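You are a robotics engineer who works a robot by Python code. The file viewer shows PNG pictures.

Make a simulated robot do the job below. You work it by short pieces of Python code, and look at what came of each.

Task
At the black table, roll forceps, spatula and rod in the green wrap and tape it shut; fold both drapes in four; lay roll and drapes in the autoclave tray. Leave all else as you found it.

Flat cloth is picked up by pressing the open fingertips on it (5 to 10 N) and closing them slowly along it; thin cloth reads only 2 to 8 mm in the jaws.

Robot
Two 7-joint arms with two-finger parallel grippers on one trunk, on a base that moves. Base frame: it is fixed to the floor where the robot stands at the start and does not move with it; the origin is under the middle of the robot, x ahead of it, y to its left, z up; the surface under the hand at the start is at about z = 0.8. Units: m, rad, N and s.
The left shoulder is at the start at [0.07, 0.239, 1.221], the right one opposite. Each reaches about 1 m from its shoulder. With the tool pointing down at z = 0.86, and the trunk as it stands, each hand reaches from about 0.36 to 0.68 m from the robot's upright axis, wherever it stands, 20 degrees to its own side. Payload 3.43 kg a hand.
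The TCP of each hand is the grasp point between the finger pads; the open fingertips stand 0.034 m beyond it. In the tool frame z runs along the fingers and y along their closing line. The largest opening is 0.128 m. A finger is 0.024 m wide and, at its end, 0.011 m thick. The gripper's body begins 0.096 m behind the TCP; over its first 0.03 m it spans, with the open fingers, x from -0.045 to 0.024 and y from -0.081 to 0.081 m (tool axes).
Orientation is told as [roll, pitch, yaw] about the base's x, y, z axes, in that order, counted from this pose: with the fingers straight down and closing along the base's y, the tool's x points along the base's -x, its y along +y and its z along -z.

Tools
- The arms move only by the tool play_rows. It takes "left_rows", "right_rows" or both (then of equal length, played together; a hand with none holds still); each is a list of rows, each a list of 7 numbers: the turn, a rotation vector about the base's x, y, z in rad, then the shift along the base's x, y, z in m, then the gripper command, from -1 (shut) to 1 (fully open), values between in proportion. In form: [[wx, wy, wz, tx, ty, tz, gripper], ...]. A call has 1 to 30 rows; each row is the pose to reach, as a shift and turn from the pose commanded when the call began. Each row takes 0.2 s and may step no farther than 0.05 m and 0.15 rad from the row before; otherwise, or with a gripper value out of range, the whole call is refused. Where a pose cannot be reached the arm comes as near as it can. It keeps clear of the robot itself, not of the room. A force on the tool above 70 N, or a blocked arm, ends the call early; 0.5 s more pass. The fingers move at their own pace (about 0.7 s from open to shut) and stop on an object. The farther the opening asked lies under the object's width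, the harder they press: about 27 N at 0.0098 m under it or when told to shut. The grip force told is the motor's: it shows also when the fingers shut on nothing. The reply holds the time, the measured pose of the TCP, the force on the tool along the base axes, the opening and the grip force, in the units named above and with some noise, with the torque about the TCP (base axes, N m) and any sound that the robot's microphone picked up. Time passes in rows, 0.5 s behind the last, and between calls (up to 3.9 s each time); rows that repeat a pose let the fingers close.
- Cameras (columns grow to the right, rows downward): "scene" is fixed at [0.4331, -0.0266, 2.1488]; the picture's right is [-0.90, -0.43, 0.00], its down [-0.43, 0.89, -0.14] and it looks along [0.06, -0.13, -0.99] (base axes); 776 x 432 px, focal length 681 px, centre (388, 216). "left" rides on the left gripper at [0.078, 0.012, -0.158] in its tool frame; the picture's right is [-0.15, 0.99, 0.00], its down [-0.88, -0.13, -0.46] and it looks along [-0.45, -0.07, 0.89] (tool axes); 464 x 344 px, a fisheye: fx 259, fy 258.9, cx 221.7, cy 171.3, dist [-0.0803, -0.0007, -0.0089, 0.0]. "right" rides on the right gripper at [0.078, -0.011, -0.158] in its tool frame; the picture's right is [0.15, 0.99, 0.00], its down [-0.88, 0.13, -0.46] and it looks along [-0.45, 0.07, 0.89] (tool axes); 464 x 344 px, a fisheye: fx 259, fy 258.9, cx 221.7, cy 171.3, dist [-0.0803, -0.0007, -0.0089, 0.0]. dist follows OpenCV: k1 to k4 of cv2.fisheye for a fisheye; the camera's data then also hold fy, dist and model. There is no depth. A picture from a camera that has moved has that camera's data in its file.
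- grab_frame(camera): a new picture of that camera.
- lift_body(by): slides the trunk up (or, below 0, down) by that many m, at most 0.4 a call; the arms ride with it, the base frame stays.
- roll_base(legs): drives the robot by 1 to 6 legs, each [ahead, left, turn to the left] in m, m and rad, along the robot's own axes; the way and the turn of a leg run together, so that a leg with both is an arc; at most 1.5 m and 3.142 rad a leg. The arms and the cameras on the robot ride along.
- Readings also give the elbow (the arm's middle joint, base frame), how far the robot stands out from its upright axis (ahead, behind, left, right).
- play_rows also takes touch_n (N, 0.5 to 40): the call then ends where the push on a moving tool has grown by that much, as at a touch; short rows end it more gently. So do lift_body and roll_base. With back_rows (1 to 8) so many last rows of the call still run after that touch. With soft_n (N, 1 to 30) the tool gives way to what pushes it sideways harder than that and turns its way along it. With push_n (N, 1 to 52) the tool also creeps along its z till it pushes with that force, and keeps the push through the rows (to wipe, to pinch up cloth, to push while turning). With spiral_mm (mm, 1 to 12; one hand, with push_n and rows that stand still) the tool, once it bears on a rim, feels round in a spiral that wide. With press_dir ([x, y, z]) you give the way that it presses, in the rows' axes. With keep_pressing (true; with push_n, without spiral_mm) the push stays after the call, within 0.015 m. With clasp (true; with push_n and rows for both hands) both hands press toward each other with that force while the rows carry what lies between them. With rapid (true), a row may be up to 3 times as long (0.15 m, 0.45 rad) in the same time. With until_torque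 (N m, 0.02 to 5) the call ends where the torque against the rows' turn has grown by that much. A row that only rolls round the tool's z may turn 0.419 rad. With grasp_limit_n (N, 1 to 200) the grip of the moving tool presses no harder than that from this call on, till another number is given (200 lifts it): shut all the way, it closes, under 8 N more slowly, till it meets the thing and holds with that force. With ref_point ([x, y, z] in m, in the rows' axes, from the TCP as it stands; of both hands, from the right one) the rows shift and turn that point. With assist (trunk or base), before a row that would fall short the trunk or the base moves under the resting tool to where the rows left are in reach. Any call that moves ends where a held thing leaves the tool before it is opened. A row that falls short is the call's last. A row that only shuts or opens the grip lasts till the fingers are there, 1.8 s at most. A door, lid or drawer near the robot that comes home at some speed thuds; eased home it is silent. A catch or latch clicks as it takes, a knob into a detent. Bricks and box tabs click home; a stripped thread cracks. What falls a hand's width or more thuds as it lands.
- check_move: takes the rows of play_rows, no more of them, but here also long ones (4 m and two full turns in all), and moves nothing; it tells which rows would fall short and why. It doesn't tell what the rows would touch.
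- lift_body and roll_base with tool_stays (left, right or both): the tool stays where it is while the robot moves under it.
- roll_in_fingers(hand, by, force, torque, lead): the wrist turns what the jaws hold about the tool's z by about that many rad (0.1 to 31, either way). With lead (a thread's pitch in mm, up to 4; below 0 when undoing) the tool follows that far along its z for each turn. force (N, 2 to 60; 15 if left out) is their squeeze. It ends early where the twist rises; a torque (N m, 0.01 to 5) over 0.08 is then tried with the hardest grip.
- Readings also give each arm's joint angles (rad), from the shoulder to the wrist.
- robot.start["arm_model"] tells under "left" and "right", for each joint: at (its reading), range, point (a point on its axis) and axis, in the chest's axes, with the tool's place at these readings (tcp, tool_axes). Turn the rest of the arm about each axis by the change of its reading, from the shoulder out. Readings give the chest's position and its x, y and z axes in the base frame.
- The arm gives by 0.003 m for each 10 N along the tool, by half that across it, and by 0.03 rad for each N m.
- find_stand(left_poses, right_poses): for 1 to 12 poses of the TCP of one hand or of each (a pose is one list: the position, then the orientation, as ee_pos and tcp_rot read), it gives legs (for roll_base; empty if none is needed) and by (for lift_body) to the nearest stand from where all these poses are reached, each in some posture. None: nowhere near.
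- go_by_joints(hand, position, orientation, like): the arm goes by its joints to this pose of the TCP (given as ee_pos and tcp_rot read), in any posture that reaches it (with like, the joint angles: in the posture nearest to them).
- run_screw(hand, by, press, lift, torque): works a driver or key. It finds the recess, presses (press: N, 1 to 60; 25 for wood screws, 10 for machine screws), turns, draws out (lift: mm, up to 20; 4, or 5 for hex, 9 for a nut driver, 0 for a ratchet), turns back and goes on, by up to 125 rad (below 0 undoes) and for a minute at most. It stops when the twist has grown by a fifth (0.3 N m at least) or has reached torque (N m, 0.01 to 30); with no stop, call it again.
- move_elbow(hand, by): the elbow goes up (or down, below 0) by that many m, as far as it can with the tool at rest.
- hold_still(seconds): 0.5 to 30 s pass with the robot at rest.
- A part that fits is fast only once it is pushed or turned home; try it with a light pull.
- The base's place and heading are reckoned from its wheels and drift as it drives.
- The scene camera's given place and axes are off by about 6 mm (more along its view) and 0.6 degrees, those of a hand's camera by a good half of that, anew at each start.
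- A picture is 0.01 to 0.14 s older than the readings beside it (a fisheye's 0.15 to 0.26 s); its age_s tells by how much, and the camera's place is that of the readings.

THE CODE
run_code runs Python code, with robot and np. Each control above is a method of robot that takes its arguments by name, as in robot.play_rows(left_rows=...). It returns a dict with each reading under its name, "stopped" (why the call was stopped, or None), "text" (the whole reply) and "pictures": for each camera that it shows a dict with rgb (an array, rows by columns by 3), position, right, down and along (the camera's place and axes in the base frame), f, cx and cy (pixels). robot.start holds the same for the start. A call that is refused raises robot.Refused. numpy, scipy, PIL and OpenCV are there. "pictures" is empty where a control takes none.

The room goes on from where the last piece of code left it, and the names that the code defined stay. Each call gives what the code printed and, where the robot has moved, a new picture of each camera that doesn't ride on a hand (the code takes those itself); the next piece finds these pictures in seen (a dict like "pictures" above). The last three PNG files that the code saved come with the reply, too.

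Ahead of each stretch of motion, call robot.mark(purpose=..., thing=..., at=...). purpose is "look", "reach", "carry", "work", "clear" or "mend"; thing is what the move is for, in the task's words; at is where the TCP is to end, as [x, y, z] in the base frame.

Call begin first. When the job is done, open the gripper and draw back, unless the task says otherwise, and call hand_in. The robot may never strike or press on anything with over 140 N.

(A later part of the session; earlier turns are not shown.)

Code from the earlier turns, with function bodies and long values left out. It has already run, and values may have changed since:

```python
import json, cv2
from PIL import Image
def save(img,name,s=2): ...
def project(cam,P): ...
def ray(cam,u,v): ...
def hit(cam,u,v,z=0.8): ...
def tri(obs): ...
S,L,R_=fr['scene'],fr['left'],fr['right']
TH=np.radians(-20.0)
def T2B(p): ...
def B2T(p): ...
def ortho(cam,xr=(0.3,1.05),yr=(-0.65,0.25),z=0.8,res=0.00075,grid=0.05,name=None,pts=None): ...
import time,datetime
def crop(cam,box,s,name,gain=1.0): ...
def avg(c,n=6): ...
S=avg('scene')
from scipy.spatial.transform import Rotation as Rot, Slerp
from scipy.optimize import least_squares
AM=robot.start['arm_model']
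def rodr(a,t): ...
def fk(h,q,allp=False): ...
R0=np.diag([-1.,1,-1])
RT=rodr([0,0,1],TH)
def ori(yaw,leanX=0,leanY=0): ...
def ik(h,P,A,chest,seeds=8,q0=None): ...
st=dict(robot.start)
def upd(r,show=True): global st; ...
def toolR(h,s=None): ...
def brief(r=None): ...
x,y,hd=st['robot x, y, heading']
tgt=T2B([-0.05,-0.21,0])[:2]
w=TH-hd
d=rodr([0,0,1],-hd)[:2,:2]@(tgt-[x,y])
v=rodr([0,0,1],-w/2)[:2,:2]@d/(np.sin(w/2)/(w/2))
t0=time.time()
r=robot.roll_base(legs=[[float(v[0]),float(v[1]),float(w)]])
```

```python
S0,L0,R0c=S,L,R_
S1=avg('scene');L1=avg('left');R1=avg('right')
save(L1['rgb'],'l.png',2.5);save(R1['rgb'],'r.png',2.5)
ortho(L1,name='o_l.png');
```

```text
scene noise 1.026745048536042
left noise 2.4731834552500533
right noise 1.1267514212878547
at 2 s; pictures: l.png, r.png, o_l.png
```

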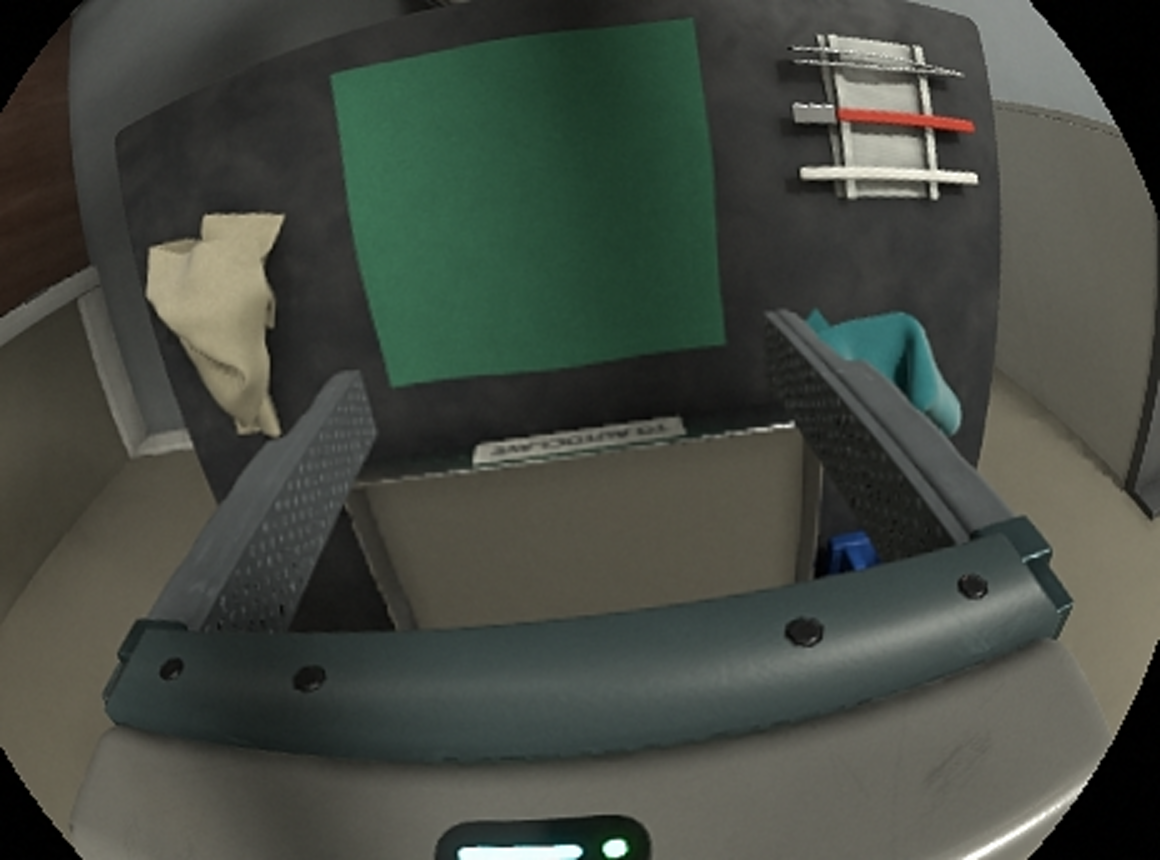

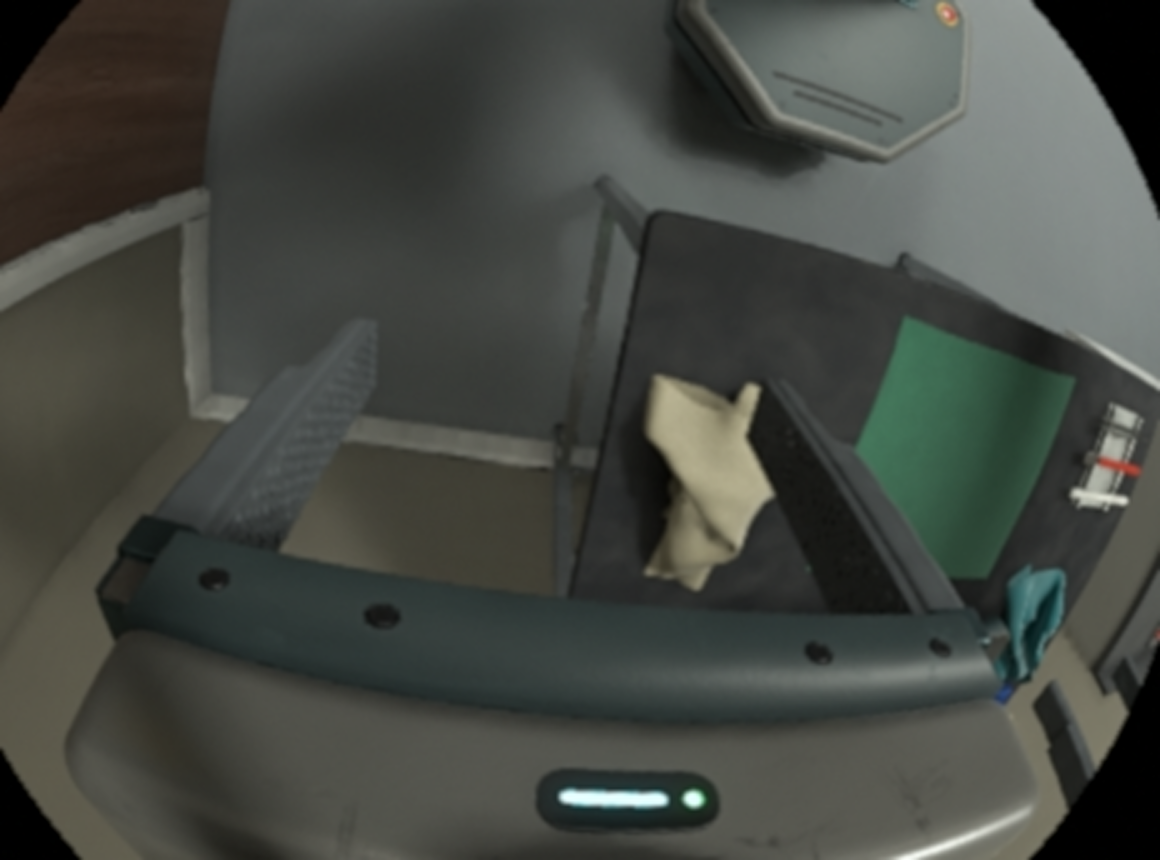

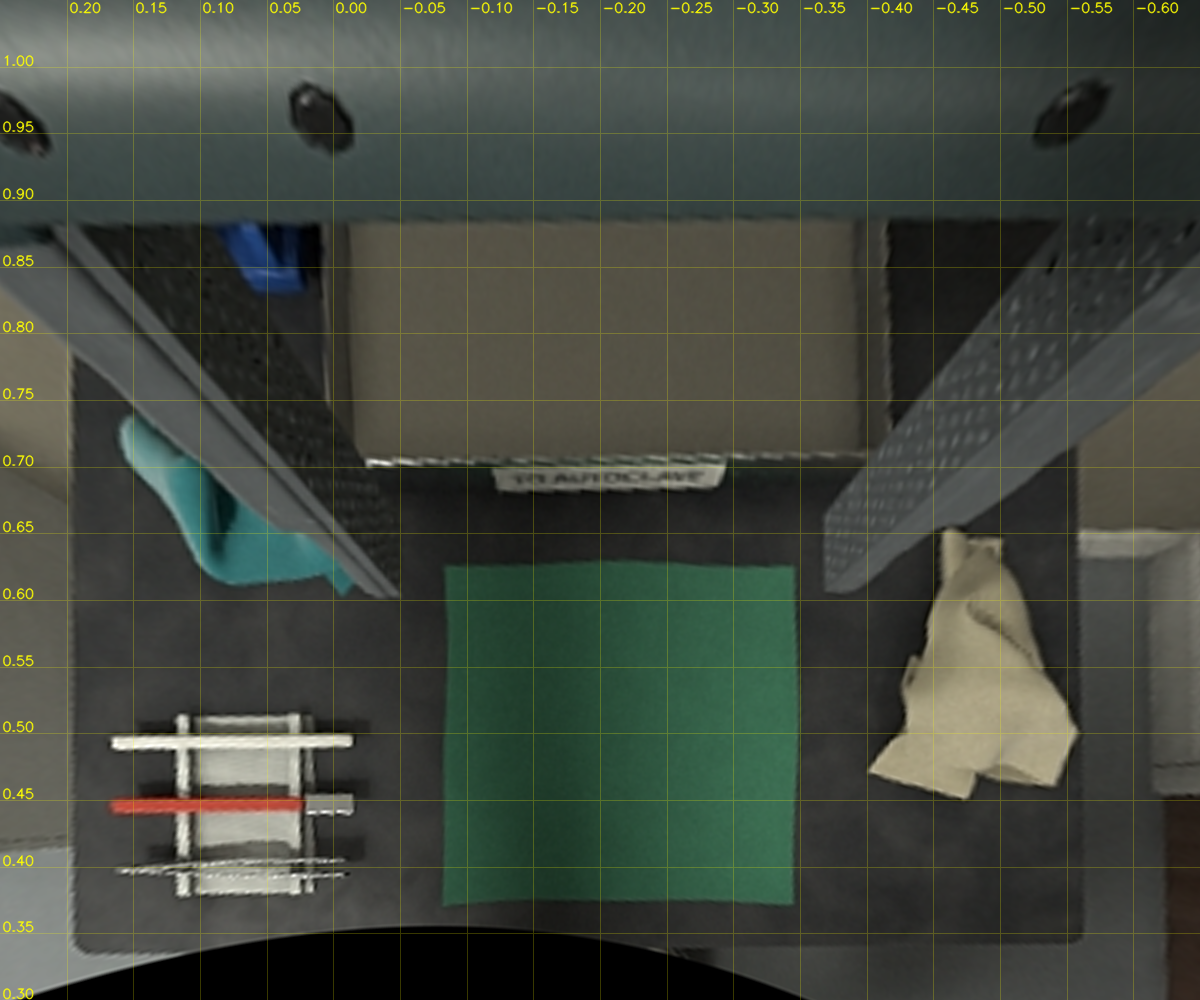

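```python
def green_corners(cam,guess,z=0.8):
    # sub-pixel corners of the flat wrap, via a rectified patch; guess: table XY of corners
    out=[]
    for g in guess:
        res=0.0004;h=0.035
        im=ortho(cam,(g[0]-h,g[0]+h),(g[1]-h,g[1]+h),z,res,grid=0).astype(float)
        gr=im[...,1]-im[...,0]
        hi=np.percentile(gr,92);lo=np.percentile(gr,30);m=(gr>(hi+lo)/2).astype(np.uint8)
        cs,_=cv2.findContours(m,cv2.RETR_EXTERNAL,cv2.CHAIN_APPROX_NONE)
        c=max(cs,key=cv2.contourArea)[:,0,:].astype(float)
        n=m.shape[0];c=c[(c.min(1)>2)&(c.max(1)<n-3)]
        P=np.c_[g[0]+h-c[:,1]*res,g[1]+h-c[:,0]*res]
        sg=np.sign(np.array(g)-[0.5,-0.215]);k=P[np.argmax(P@sg)]
        d=np.abs(P-k);a=P[(d[:,0]>0.005)&(d[:,1]<0.005)];b=P[(d[:,1]>0.005)&(d[:,0]<0.005)]
        if len(a)<10 or len(b)<10: out.append(None);continue
        pa=np.polyfit(a[:,0],a[:,1],1);pb=np.polyfit(b[:,1],b[:,0],1)
        X=k[0]
        for _ in range(5): Y=np.polyval(pa,X);X=np.polyval(pb,Y)
        out.append((project(cam,T2B([X,Y,z])),(round(X,4),round(Y,4))))
    return out
G={'FL':(0.627,-0.087),'FR':(0.627,-0.348),'NL':(0.375,-0.085),'NR':(0.375,-0.346)}
OBS=[] # (camname, epoch, cam, point, uv)
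for nm,ep,cam,keys,off in [('scene',0,S0,['FL','NL','NR'],(0.025,0)),('left',0,L0,['FL','FR'],(0,-0.005)),('right',0,R0c,['FL','FR','NL'],(0,0)),('left',1,L1,list(G),(0,0)),('right',1,R1,['FL','NL','NR'],(0,0))]:
    for k,o in zip(keys,green_corners(cam,[np.add(G[k],off) for k in keys])):
        print(nm,ep,k,None if o is None else (o[0].round(1),o[1]))
        if o is not None: OBS.append((nm,ep,cam,k,o[0]))
def zoom(cam,c,h,s,name=None,gain=1.3,marks=()):
    x0,y0=int(c[0]-h),int(c[1]-h)
    M=np.array([[s,0,-x0*s],[0,s,-y0*s]],float)
    im=cv2.warpAffine(np.ascontiguousarray(cam['rgb']),M,(2*h*s,2*h*s),flags=cv2.INTER_CUBIC)
    im=np.clip(255*(im/255.)**(1/gain),0,255).astype(np.uint8)
    stp=10 if h<=50 else 20
    for u in range(-(-x0//stp)*stp,x0+2*h,stp): cv2.line(im,((u-x0)*s,0),((u-x0)*s,8),(255,255,0),1);cv2.putText(im,str(u),((u-x0)*s+2,20),0,0.4,(255,255,0),1)
    for v in range(-(-y0//stp)*stp,y0+2*h,stp): cv2.line(im,(0,(v-y0)*s),(8,(v-y0)*s),(255,255,0),1);cv2.putText(im,str(v),(10,(v-y0)*s+4),0,0.4,(255,255,0),1)
    for m in marks: cv2.drawMarker(im,(int(round((m[0]-x0)*s)),int(round((m[1]-y0)*s))),(255,0,255),cv2.MARKER_CROSS,9,1)
    if name: Image.fromarray(im).save(name)
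    return im
tiles=[]
for h,cam in(('left',L1),('right',R1)):
    A=toolR(h);p=np.array(st[h+'_ee_pos']);row=[]
    for sy in(-1,1):
        pts=[p+A@[sx*0.012,sy*yy,0.034] for sx in(-1,1) for yy in(0.064,0.075)]
        uv=project(cam,np.array(pts));print(h,sy,uv.round(1).tolist())
        row.append(zoom(cam,uv.mean(0),30,9,marks=uv,gain=1.6))
    tiles.append(np.hstack(row))
Image.fromarray(np.vstack(tiles)).save('t.png')
```

```text
scene 0 FL (array([381.7, 152.4]), (np.float64(0.6529), np.float64(-0.0915)))
scene 0 NL (array([468.8, 241.2]), (np.float64(0.4026), np.float64(-0.0888)))
scene 0 NR (array([558.3, 152.7]), (np.float64(0.4019), np.float64(-0.3464)))
left 0 FL (array([ 78. , 113.3]), (np.float64(0.6271), np.float64(-0.0925)))
left 0 FR (array([  7.7, 106.8]), (np.float64(0.6267), np.float64(-0.3543)))
right 0 FL (array([275.2, 174.1]), (np.float64(0.6296), np.float64(-0.0877)))
right 0 FR (array([151.1, 111. ]), (np.float64(0.6275), np.float64(-0.3453)))
right 0 NL (array([346.1,  66.8]), (np.float64(0.3795), np.float64(-0.0836)))
left 1 FL (array([289.9, 137.4]), (np.float64(0.6261), np.float64(-0.083)))
left 1 FR (array([156.2, 154.6]), (np.float64(0.6258), np.float64(-0.3453)))
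left 1 NL (array([276.9,   6.7]), (np.float64(0.371), np.float64(-0.0812)))
left 1 NR (array([131.6,  29.2]), (np.float64(0.3713), np.float64(-0.3446)))
right 1 FL (array([394.3, 231. ]), (np.float64(0.6321), np.float64(-0.0832)))
right 1 NL (array([430.3, 150.8]), (np.float64(0.3797), np.float64(-0.0792)))
right 1 NR (array([361.1, 125.7]), (np.float64(0.3784), np.float64(-0.3419)))
left -1 [[150.9, 173.1], [139.5, 174.7], [143.7, 147.8], [132.1, 149.9]]
left 1 [[299.5, 153.2], [311.5, 151.7], [298.5, 126.2], [311.0, 124.9]]
right -1 [[144.1, 153.0], [132.0, 151.5], [145.0, 125.8], [132.5, 124.6]]
right 1 [[293.3, 172.9], [304.6, 174.5], [300.5, 147.5], [312.1, 149.6]]
at 2 s; pictures: t.png
```

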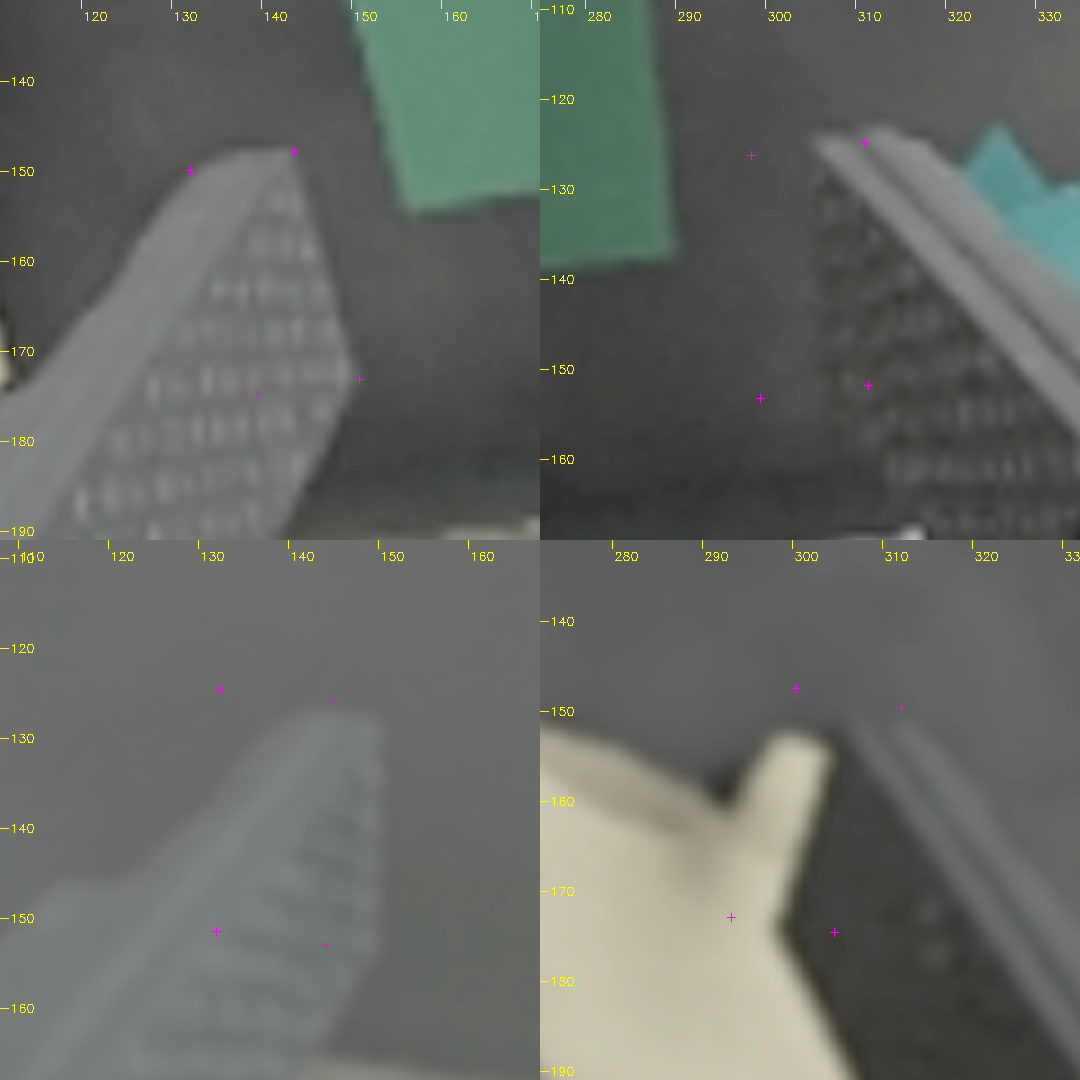

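```python
a=zoom(L1,(352,48),48,7);b=zoom(L0,(153,40),56,6);c=zoom(R0c,(375,138),48,7);d=zoom(S0,(390,262),56,6)
Image.fromarray(np.vstack([np.hstack([a,b]),np.hstack([c,d])])).save('t.png')
```

```text
at 2 s; pictures: t.png
```

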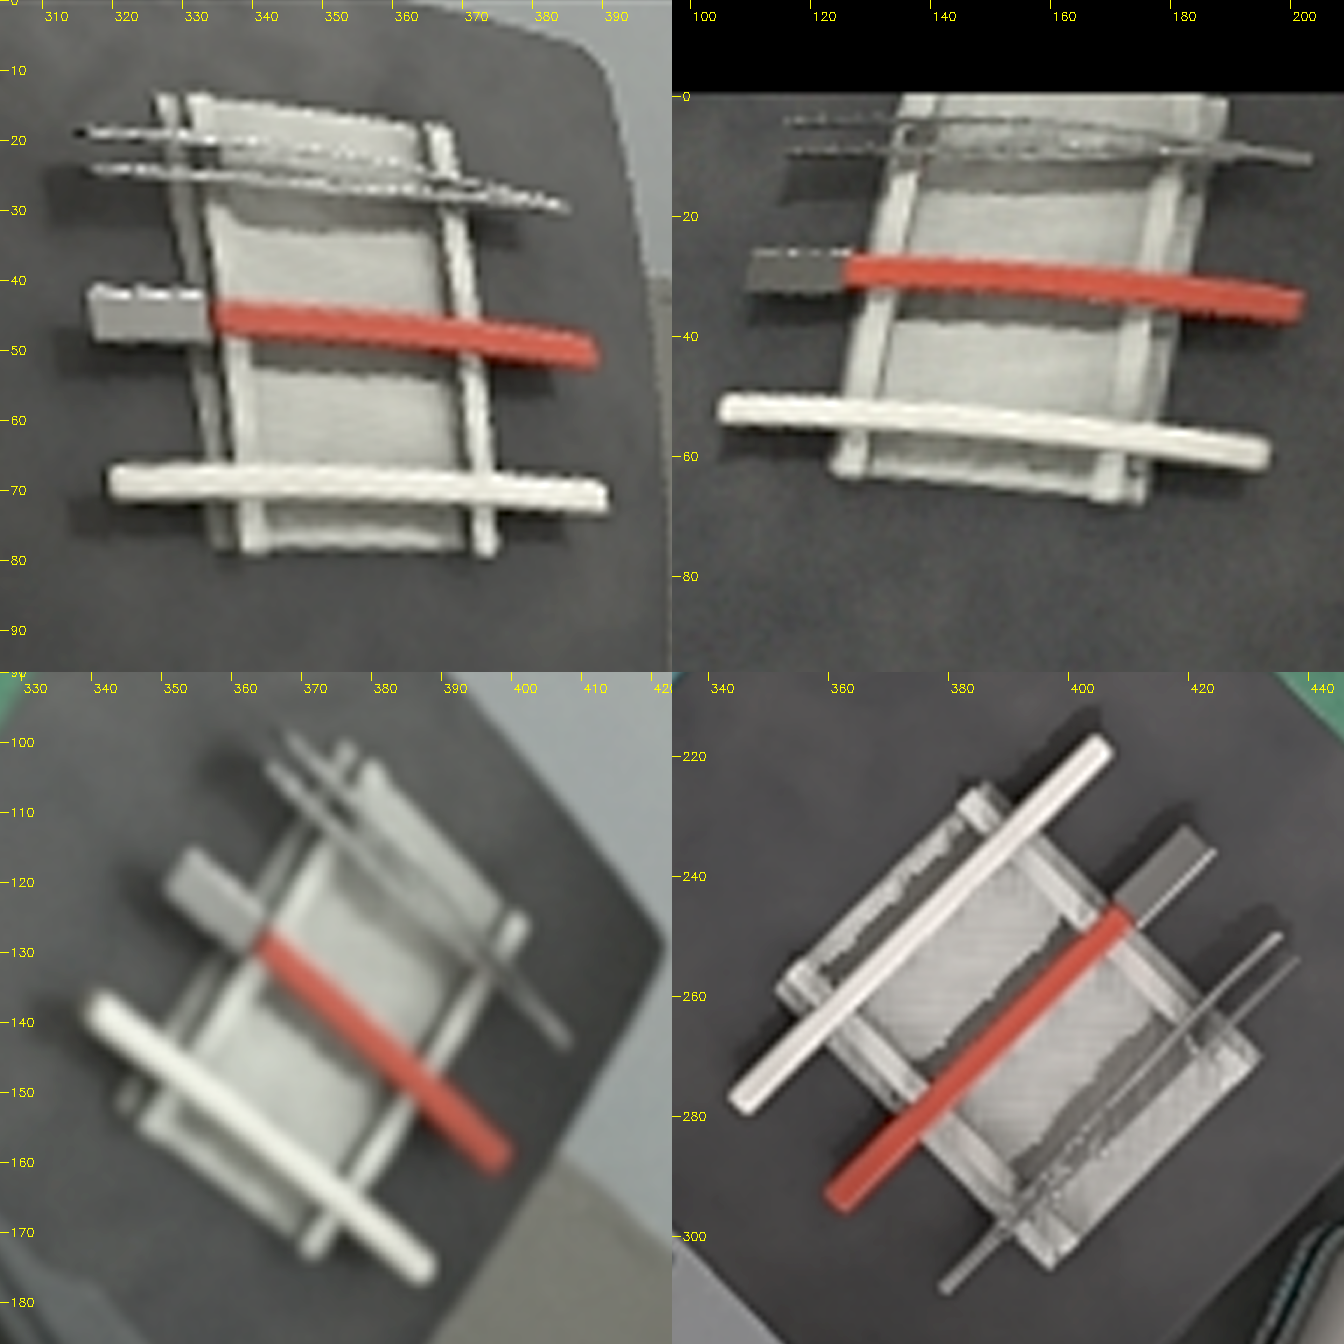

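```python
def addobs(nm,ep,cam,d):
    for k,uv in d.items(): OBS.append((nm,ep,cam,k,np.array(uv,float)))
addobs('left',1,L1,dict(rodR=(319.9,68.7),rodL=(390.7,71.0),junc=(334.4,45.0),redL=(389.4,50.6),hinge=(385.3,29.7),tips=(316.6,21.6),blade=(316.9,44.7)))
addobs('left',0,L0,dict(rodR=(105,52),rodL=(196.5,59.8),junc=(126,29.2),redL=(202,35),hinge=(203.5,10.5),tips=(116,6.8),blade=(109.8,29.3)))
addobs('right',0,R0c,dict(rodR=(340.1,137.1),rodL=(388.6,175.7),junc=(364.4,128.3),redL=(399,160.1),hinge=(408.4,143.7),tips=(366.7,101),blade=(352.4,117.6)))
addobs('scene',0,S0,dict(rodR=(406,217.8),rodL=(345,278.2),junc=(409.7,246),redL=(361,294.5),hinge=(379.3,308.8),tips=(436.8,251.7),blade=(422,233.7)))
FIX=[]  # (camname, cam, world point, uv, sigma)
for h,cam,lst in(('left',L1,[((.012,-.064),(143.7,147.3)),((-.012,-.064),(150.2,172.3)),((.012,.064),(305.3,124))]),('right',R1,[((.012,-.064),(150.5,127.5)),((-.012,-.064),(150,154.5)),((.012,.064),(305.5,150.5)),((-.012,.064),(298.3,174))])):
    A=toolR(h);p=np.array(st[h+'_ee_pos'])
    for (x,y),uv in lst: FIX.append((h,cam,p+A@[x,y,0.034],np.array(uv),1.0))
CAL={k:np.zeros(7) for k in('scene','left','right')}
def corr(cam,nm,c=None,drift=None):
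    c=CAL[nm] if c is None else c
    Rm=np.array([cam['right'],cam['down'],cam['along']]).T
    u,_,vt=np.linalg.svd(Rm);Rm=u@vt
    p=np.asarray(cam['position'])+Rm@c[:3];Rm=Rm@Rot.from_rotvec(c[3:6]).as_matrix()
    if drift is not None:
        D=rodr([0,0,1],drift[2]);p=D@p+[drift[0],drift[1],0];Rm=D@Rm
    d=dict(cam);d.update(position=p,right=Rm[:,0],down=Rm[:,1],along=Rm[:,2],f=cam['f']*(1+c[6]))
    if 'fy' in cam: d['fy']=cam['fy']*(1+c[6])
    d['raw']=cam
    return d
def BA(zt=0.8,zs=0.003):
    global PTS
    keys=sorted({o[3] for o in OBS});x0=np.zeros(24+3*len(keys))
    for i,k in enumerate(keys):
        o=[o for o in OBS if o[3]==k][0];x0[24+3*i:27+3*i]=hit(o[2],*o[4],0.81)
    def f(x):
        C=dict(scene=x[:7],left=x[7:14],right=x[14:21]);dr=x[21:24];res=[];cache={}
        for nm,ep,cam,k,uv in OBS:
            if id(cam) not in cache: cache[id(cam)]=corr(cam,nm,C[nm],dr if(ep==0 and nm!='scene') else None)
            i=keys.index(k);res+=list((project(cache[id(cam)],x[24+3*i:27+3*i])-uv)/0.6)
        for nm,cam,P,uv,sg in FIX: res+=list((project(corr(cam,nm,C[nm]),P)-uv)/sg)
        res+=list(x[:7]/[.01,.01,.015,.012,.012,.012,.003]);res+=list(x[7:21]/np.tile([.004,.004,.005,.007,.007,.007,.003],2));res+=list(dr/[.005,.005,.008])
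        for k in G:
            if k in keys: res.append((x[24+3*keys.index(k)+2]-zt)/zs)
        return np.array(res)
    r=least_squares(f,x0,x_scale=0.01)
    x=r.x;CAL.update(scene=x[:7],left=x[7:14],right=x[14:21])
    PTS={k:B2T(x[24+3*i:27+3*i]) for i,k in enumerate(keys)}
    print('rms',np.sqrt(np.mean(r.fun**2)).round(2),'max',np.abs(r.fun).max().round(1));print({k:v.round(4) for k,v in CAL.items()},x[21:24].round(4))
    for k,v in PTS.items(): print(k,v.round(4))
    return r
r=BA(0.8,0.01)
```

```text
rms 0.36 max 1.8
{'scene': array([ 0.0026,  0.0058, -0.0103, -0.0103,  0.0086, -0.0009, -0.0005]), 'left': array([-0.0016, -0.0003,  0.0088, -0.0029, -0.0046,  0.0015,  0.0005]), 'right': array([-0.0041, -0.0011, -0.0009,  0.0021, -0.0023, -0.0035,  0.0003])} [-0.0014  0.0024  0.0029]
FL [ 0.6289 -0.0888  0.7975]
FR [ 0.6278 -0.3477  0.7985]
NL [ 0.3773 -0.0863  0.7983]
NR [ 0.3765 -0.3464  0.7974]
blade [ 0.4528 -0.0277  0.814 ]
hinge [0.407  0.1362 0.8212]
junc [0.4528 0.0071 0.817 ]
redL [0.4518 0.1425 0.8175]
rodL [0.4963 0.1423 0.817 ]
rodR [ 0.4976 -0.0277  0.8157]
tips [ 0.4079 -0.023   0.8188]
at 2 s; pictures: none, as the robot has not moved
```

```python
TIP=0.034
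def gcmd(op): return float(np.clip(op/0.064-1,-1,1))
CMD={}
def sync(h,g=None):
    CMD[h]=dict(p=B2T(st[h+'_ee_pos']),A=RT.T@toolR(h),g=(CMD[h]['g'] if h in CMD else 1.0) if g is None else g)
for h in('left','right'): sync(h,1.0)
def tcp_from_tip(tip,A): return np.asarray(tip,float)-A[:,2]*TIP
def tipof(h):
    A=RT.T@toolR(h);return B2T(st[h+'_ee_pos'])+A[:,2]*TIP
def rows_of(h,poses):
    c=CMD[h];out=[]
    for p,A,g in poses:
        w=RT@Rot.from_matrix(A@c['A'].T).as_rotvec()
        out.append([float(x) for x in np.r_[w,RT@(np.asarray(p)-c['p']),g]])
    return out
def path(h,wps,v=0.035,w=0.12,n=None,start=None,blend=0.03,ease=True):
    """wps: list of (tip xyz, A or None, grip cmd or None). Smooth path with blended corners -> poses (tcp,A,g)"""
    c=start or CMD[h]
    P=[c['p']+c['A'][:,2]*TIP];As=[c['A']];gs=[c['g']]
    for p,A,g in wps: P.append(np.asarray(p,float));As.append(As[-1] if A is None else A);gs.append(gs[-1] if g is None else g)
    P=np.array(P);rs=Rot.from_matrix(np.array(As))
    seg=np.array([max(np.linalg.norm(P[i+1]-P[i])/v,(rs[i+1]*rs[i].inv()).magnitude()/w,1e-3) for i in range(len(P)-1)])
    s=np.r_[0,np.cumsum(seg)];tot=s[-1]
    if n is None: n=max(2,int(np.ceil(tot*(1.25 if ease else 1))))
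    u=np.arange(1,n+1)/n
    if ease:
        a=0.2;vv=1/(1-a)
        u=np.where(u<a,vv*u*u/(2*a),np.where(u>1-a,1-vv*(1-u)**2/(2*a),vv*(u-a/2)))
    ss=np.clip(u*tot,0,tot);sl=Slerp(s,rs);out=[]
    for t in ss:
        b=min(blend/v,t,tot-t);tt=t+np.linspace(-b,b,9)
        p=np.array([np.interp(tt,s,P[:,k]).mean() for k in range(3)]);A=sl(t).as_matrix()
        out.append((tcp_from_tip(p,A),A,float(np.interp(t,s,gs))))
    return out
def play(left=None,right=None,show=True,**kw):
    ps={h:p for h,p in(('left',left),('right',right)) if p is not None}
    n=max(len(p) for p in ps.values())
    for h in ps: ps[h]=list(ps[h])+[ps[h][-1]]*(n-len(ps[h]))
    k=int(np.ceil(n/30));edges=np.linspace(0,n,k+1).round().astype(int)
    for i,j in zip(edges[:-1],edges[1:]):
        r=robot.play_rows(**{h+'_rows':rows_of(h,p[i:j]) for h,p in ps.items()},**kw);upd(r,False)
        for h,p in ps.items():
            if r.get('stopped') or 'push_n' in kw or 'soft_n' in kw: sync(h,p[j-1][2])
            else: CMD[h]=dict(p=np.asarray(p[j-1][0]),A=p[j-1][1],g=p[j-1][2])
        extra=[l for l in r['text'].split('\n') if not l.split(':')[0] in r and not l.startswith('at ')]
        if extra: print('  >',' | '.join(extra))
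        if r.get('stopped'): break
    if show: brief(r)
    return r
def check(left=None,right=None):
    ps={h:p for h,p in(('left',left),('right',right)) if p is not None}
    n=max(len(p) for p in ps.values())
    for h in ps: ps[h]=list(ps[h])+[ps[h][-1]]*(n-len(ps[h]))
    idx=np.unique(np.linspace(0,n-1,min(n,30)).round().astype(int))
    r=robot.check_move(**{h+'_rows':rows_of(h,[p[i] for i in idx]) for h,p in ps.items()})
    print('check:',r['text'][:900]);return r
def mark(purpose,thing,tip,A=None):
    p=tcp_from_tip(tip,A if A is not None else R0);robot.mark(purpose=purpose,thing=thing,at=[float(x) for x in T2B(p)])
def look(c,n=3):
    fs=[robot.grab_frame(camera=c)['pictures'][c] for _ in range(n)]
    d=dict(fs[-1]); d['rgb']=np.mean([f['rgb'].astype(np.float32) for f in fs],0).round().astype(np.uint8)
    return corr(d,c)
def chestT():
    return B2T(st['chest position']),RT.T@np.array(st['chest axes']).T
def ikn(h,P,A,q0,wq=0.1):
    cp,cR=chestT();m=AM[h];lo,hi=np.array(m['range']).T;mid=(lo+hi)/2
    def f(q):
        p,a=fk(h,q)
        return np.r_[(cR@p+cp-P)*100,Rot.from_matrix(cR@a@A.T).as_rotvec()*20,0.1*((q-mid)/(hi-lo)*2)**4,wq*0.3*(q-q0)]
    r=least_squares(f,np.clip(q0,lo+1e-3,hi-1e-3),bounds=(lo,hi))
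    p,a,pts=fk(h,r.x,True)
    return r.x,np.linalg.norm(cR@p+cp-P),cR@pts[3]+cp
A=ori(-90);P=tcp_from_tip([0.42,0.057,0.90],A)
q,e,el=ikn('left',P,A,np.array([1.1,0.9,-1.4,2.1,1.24,-1.55,-0.3]));print(q.round(2),e,el.round(2))
q0=np.array(st['left_joint angles']);cp,cR=chestT()
for t in np.linspace(0,1,9):
    p,a=fk('left',q0+(q-q0)*t);print((cR@p+cp).round(3),(cR@a)[:,2].round(2))
_=check(left=path('left',[([0.42,0.057,0.90],A,gcmd(0.035))]))
_=check(left=path('left',[([0.42,0.057,0.90],ori(90),gcmd(0.035)),([0.41,0.057,0.813],None,None)]))
print(_.keys())
```

```text
[ 1.52  0.94 -1.66  2.21  1.46 -1.48 -0.3 ] 1.5949468838106778e-06 [0.29 0.37 1.2 ]
[ 0.525 -0.2    1.101] [ 0.  0. -1.]
[ 0.46  -0.264  1.11 ] [-0.27 -0.43 -0.86]
[ 0.433 -0.31   1.168] [-0.37 -0.77 -0.52]
[ 0.466 -0.322  1.229] [-0.2  -0.97 -0.17]
[ 0.541 -0.293  1.246] [ 0.17 -0.99 -0.  ]
[ 0.609 -0.227  1.194] [ 0.52 -0.84 -0.13]
[ 0.62  -0.136  1.091] [ 0.65 -0.59 -0.48]
[ 0.55  -0.038  0.987] [ 0.45 -0.29 -0.85]
[0.42  0.057 0.934] [ 0.  0. -1.]
check: left hand would fall short: row 13, 14, 15, 16, 17 (row 13: joint 7 at its end (1 is at the shoulder); short by 0.017 m and 0.087 rad; another posture of the arm reaches the last pose; with assist the robot looks for a place from which the rows are in reach)
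check: every row is in reach
dict_keys(['stopped', 'text', 'every row is in reach', 'pictures'])
at 2 s; pictures: scene
```

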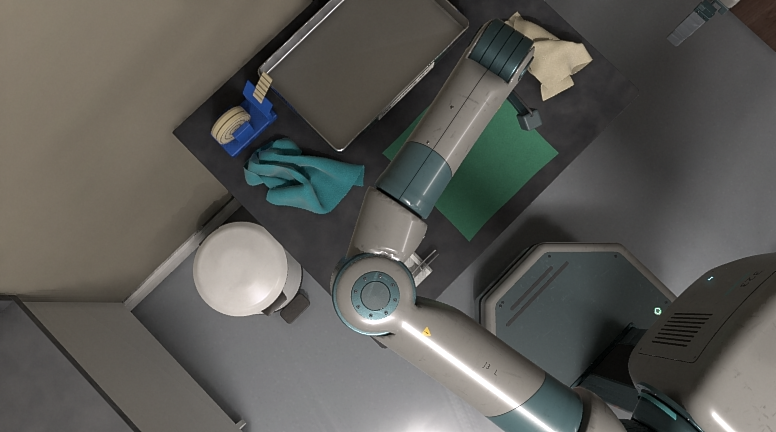

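```python
def gj(h,tip,A,like):
    P=T2B(tcp_from_tip(tip,A));rp=Rot.from_matrix(RT@A@R0.T).as_euler('xyz')
    r=robot.go_by_joints(hand=h,position=[float(x) for x in P],orientation=[float(x) for x in rp],like=[float(x) for x in like])
    upd(r,False);sync(h);brief(r);return r
mark('reach','forceps',[0.41,0.057,0.90])
try:
    r=gj('left',[0.41,0.057,0.90],ori(-90),q)
    L2=look('left',4);save(L2['rgb'],'l.png',2.5)
except robot.Refused as e: print('refused',e)
```

```text
L T [0.4101 0.0566 0.9344] z [ 0. -0. -1.] x [ 0.  1. -0.] F [0.2 0.2 0. ] op 0.1281 g 0.1 q [ 1.5   0.96 -1.64  2.26  1.46 -1.49 -0.28] elb [0.28 0.37 1.2 ]
R T [ 0.3811 -0.6189  1.0717] z [-0.  0. -1.] x [-1.   -0.01  0.  ] F [-0.1 -0.1 -0.4] op 0.1281 g 0.0 q [-0.32  2.09  0.26  2.21 -1.22  1.21 -2.42] elb [ 0.12 -0.81  1.42]
t 8.7 chest [-0.05  -0.203  1.221]
at 9 s; pictures: scene, l.png
```

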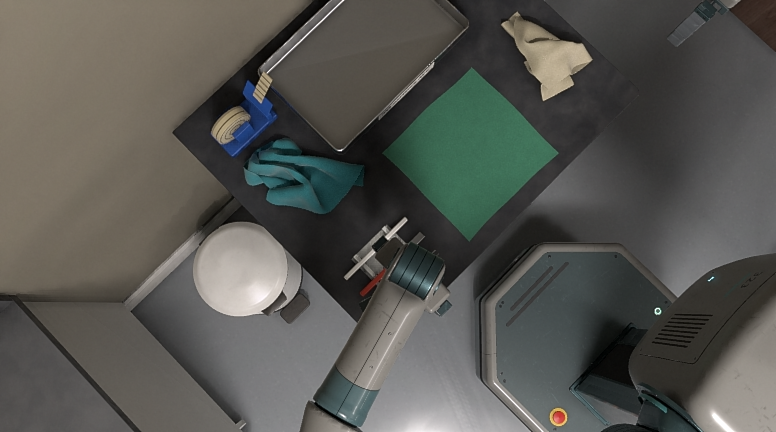

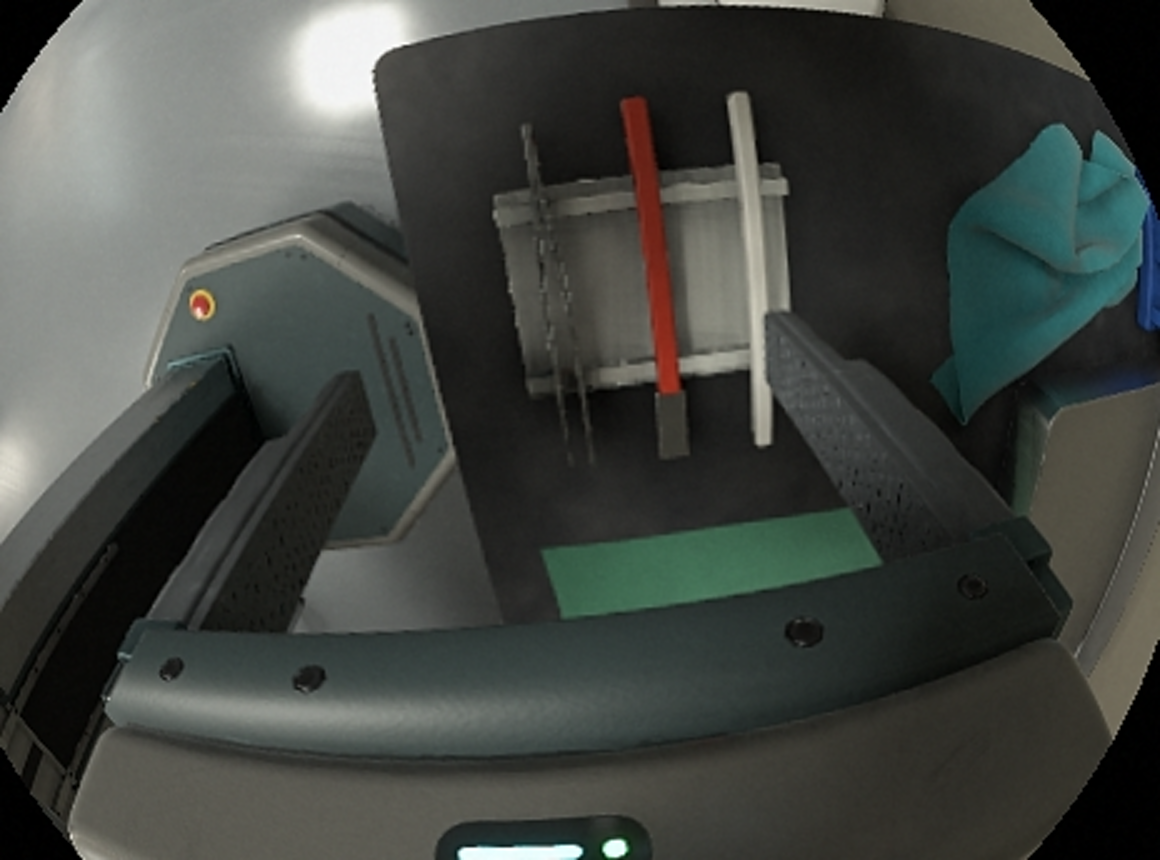

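```python
L2=look('left',10)
mk=[project(L2,T2B(v)) for k,v in PTS.items()]
print({k:project(L2,T2B(v)).round(1).tolist() for k,v in PTS.items()})
zoom(L2,(256,125),100,6,'t.png',1.5,marks=mk);
S2=look('scene',6)
ortho(S2,(0.33,1.0),(-0.6,0.22),0.799,0.0006,name='o_s.png');
```

```text
{'FL': [376.5, 192.0], 'FR': [348.6, 289.2], 'NL': [216.6, 217.4], 'NR': [236.7, 310.3], 'blade': [269.9, 179.4], 'hinge': [210.1, 46.6], 'junc': [268.3, 154.5], 'redL': [253.0, 35.6], 'rodL': [294.3, 33.5], 'rodR': [305.1, 175.1], 'tips': [233.0, 183.1]}
at 9 s; pictures: t.png, o_s.png
```

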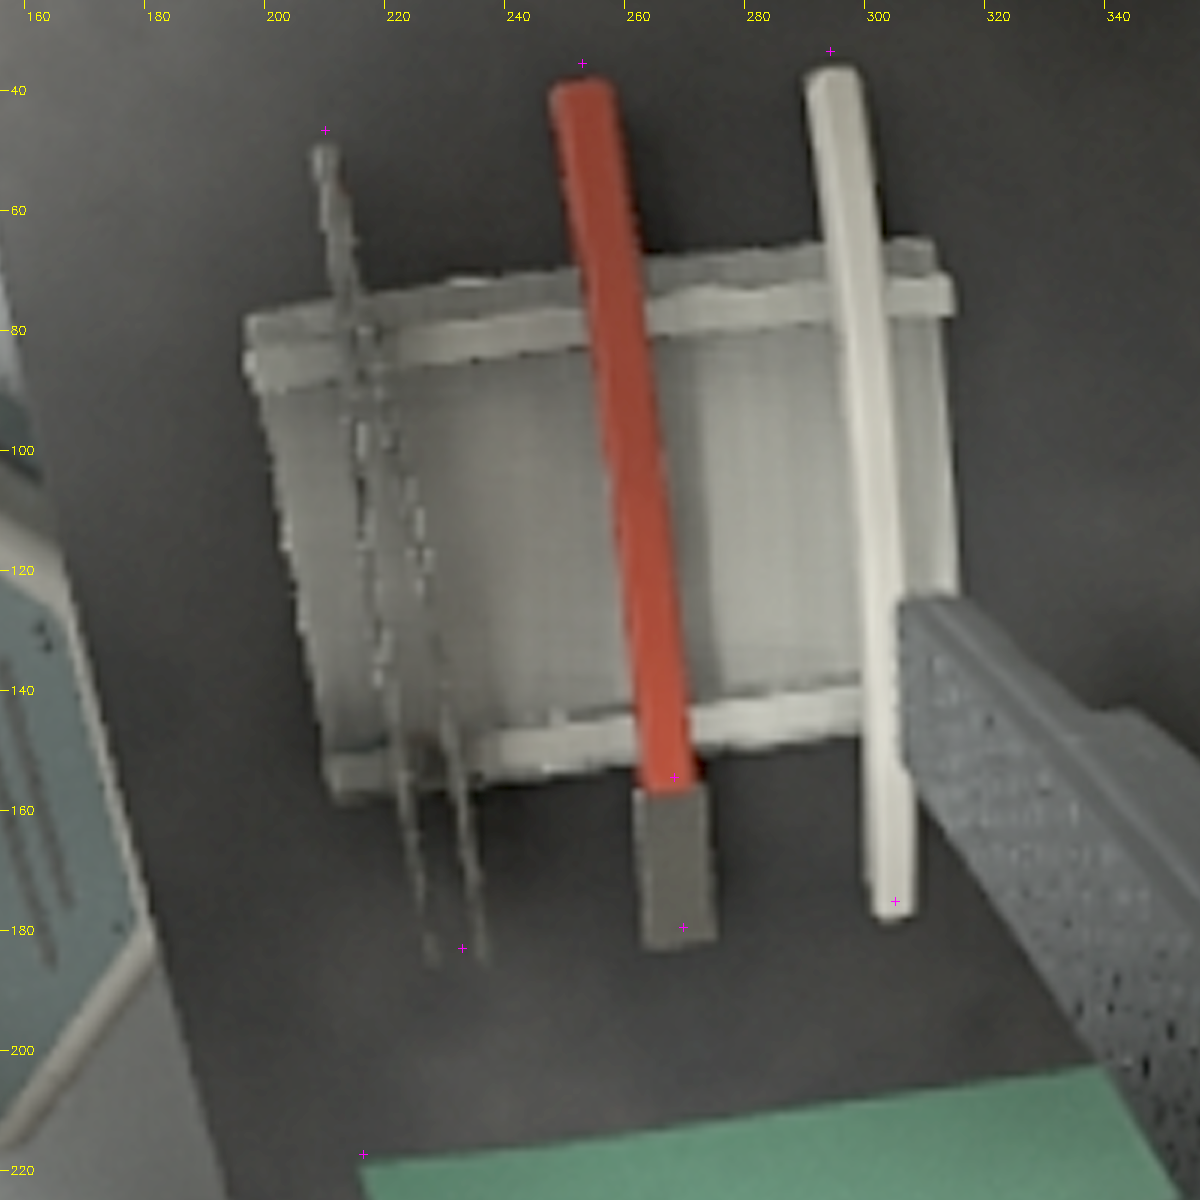

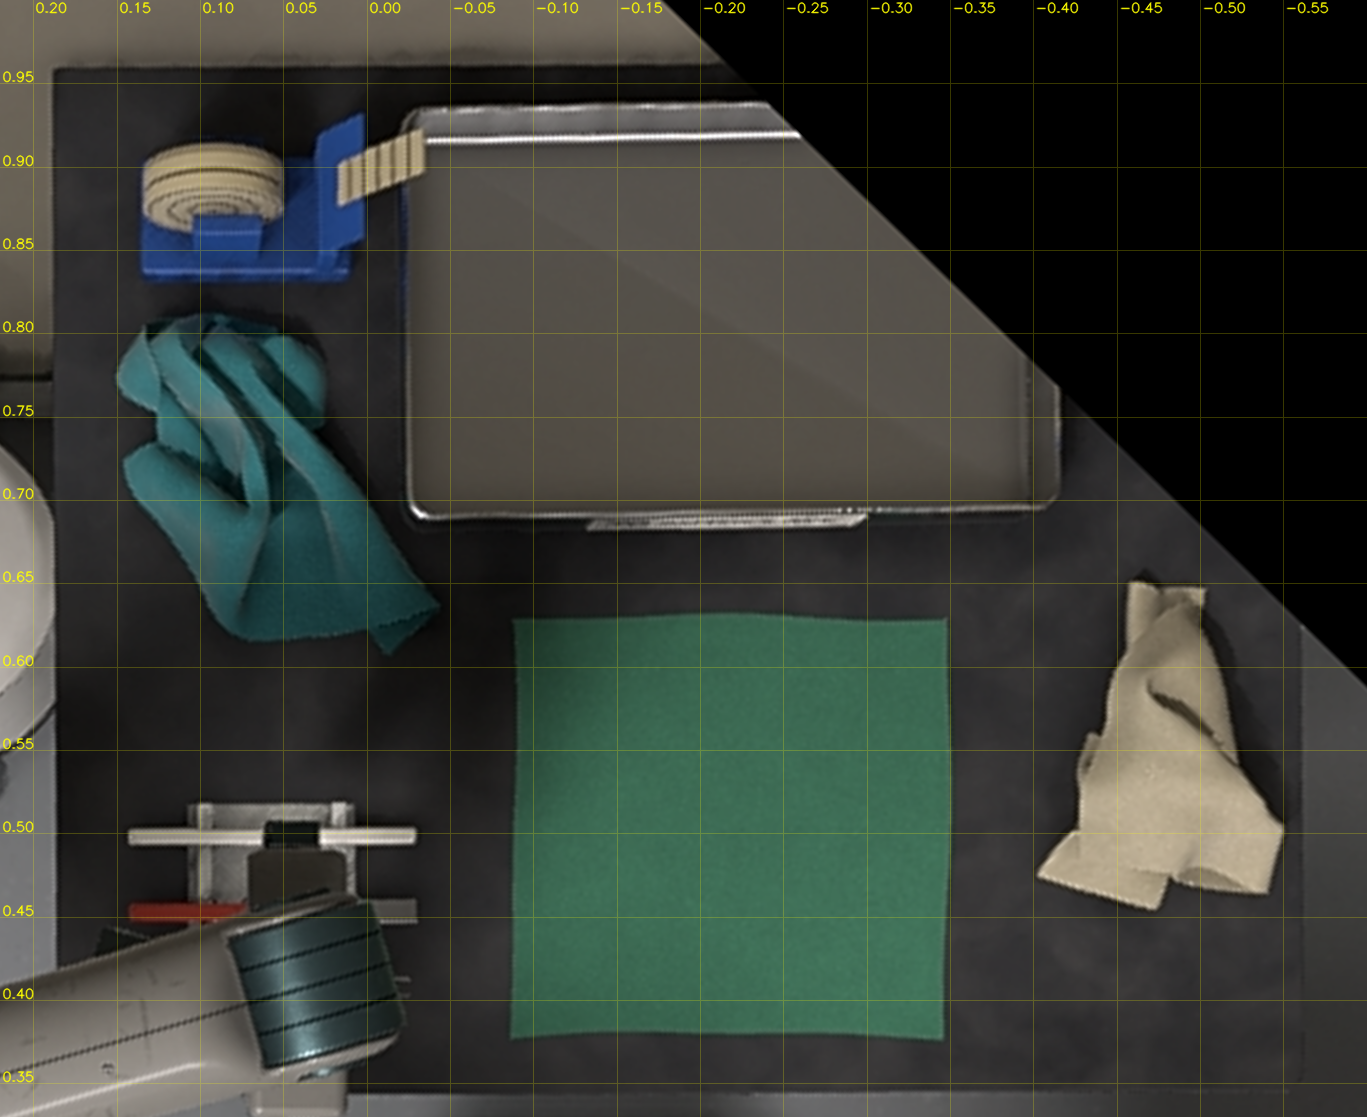

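```python
addobs('left',1,L2['raw'],dict(rodL=(294.5,36.3),rodR=(304.8,178.3),redL=(253,38.8),junc=(267.6,157),blade=(269.3,182.7),hinge=(210,48.8),tips=(232.5,186),NL=(215.8,219.2)))
o=green_corners(S2,[G['FR']])[0];OBS.append(('scene',0,S2['raw'],'FR',o[0]))
r=BA(0.8,0.01)
```

```text
rms 0.38 max 1.8
{'scene': array([ 0.0038,  0.0046, -0.0066, -0.0108,  0.0097, -0.0007, -0.0003]), 'left': array([-0.0013,  0.0001,  0.0089,  0.0003, -0.0071, -0.0012,  0.0005]), 'right': array([-0.0044, -0.001 , -0.001 ,  0.002 , -0.0007, -0.0047,  0.0006])} [-0.0024  0.0023  0.0016]
FL [ 0.6268 -0.0904  0.7995]
FR [ 0.6258 -0.3481  0.8014]
NL [ 0.376  -0.0877  0.7995]
NR [ 0.3756 -0.3472  0.7991]
blade [ 0.4514 -0.0297  0.8163]
hinge [0.406  0.1341 0.8223]
junc [0.4514 0.0052 0.8183]
redL [0.4505 0.1397 0.8191]
rodL [0.4949 0.1398 0.8185]
rodR [ 0.4961 -0.0297  0.8179]
tips [ 0.4067 -0.025   0.8207]
at 9 s; pictures: none, as the robot has not moved
```

```python
A=ori(-90)
mark('reach','forceps',[0.4064,0.056,0.8145])
p=path('left',[([0.4064,0.056,0.868],A,gcmd(0.034)),([0.4064,0.056,0.8145],A,None)],v=0.016,blend=0.005)
p+= [(p[-1][0],A,p[-1][2]),(p[-1][0],A,-1.0)]
r=play(left=p)
print(r['text'])
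L3=look('left',6);zoom(L3,(230,140),120,5,'t.png',1.5);
```

```text
L T [0.4065 0.0562 0.8481] z [-0.  0. -1.] x [ 0.  1. -0.] F [-0.2  0.2  0.6] op 0.0114 g 26.3 q [ 1.34  0.94 -1.71  2.2   1.27 -1.4  -0.28] elb [0.28 0.36 1.15]
R T [ 0.3811 -0.6189  1.0716] z [-0.  0. -1.] x [-1.   -0.01  0.  ] F [-0.2  0.  -0.4] op 0.1281 g 0.1 q [-0.32  2.09  0.26  2.21 -1.22  1.21 -2.42] elb [ 0.12 -0.81  1.42]
t 11.1 chest [-0.05  -0.203  1.221]
clock: 11.1
left_ee_pos: [0.4012, -0.0862, 0.8481]
left_tcp_rot: [-0.003, 0.0, -1.923]
left_contact_force: [-0.1, 0.2, 0.6]
left_mean force: [0.12, 0.21, 0.5]
left_wrist_torque: [-0.05, -0.01, 0.0]
left_opening: 0.0114
left_gripper_force: 26.3
left_joint angles: [1.344, 0.935, -1.707, 2.199, 1.271, -1.396, -0.281]
left_elbow: [0.3911, 0.246, 1.154]
right_ee_pos: [0.1464, -0.7119, 1.0716]
right_tcp_rot: [0.002, 0.002, -0.34]
right_contact_force: [-0.2, 0.1, -0.4]
right_mean force: [-0.13, 0.12, -0.44]
right_wrist_torque: [-0.02, -0.06, 0.01]
right_opening: 0.1281
right_gripper_force: 0.1
right_joint angles: [-0.323, 2.087, 0.258, 2.208, -1.222, 1.206, -2.417]
right_elbow: [-0.164, -0.801, 1.419]
left joints allow a turn about the tool's z of: [2.793, -3.316]
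trunk travel left (down, up): [-0.702, 0.238]
robot x, y, heading: [-0.1195, -0.172, -0.341]
stands out: [0.53, 0.3, 0.64, 0.7]
chest position: [-0.1167, -0.1735, 1.2209]
chest axes: [[0.9424, -0.3343, -0.003], [0.3343, 0.9425, 0.0004], [0.0027, -0.0014, 1.0]]
at 11 s; pictures: scene, t.png
```

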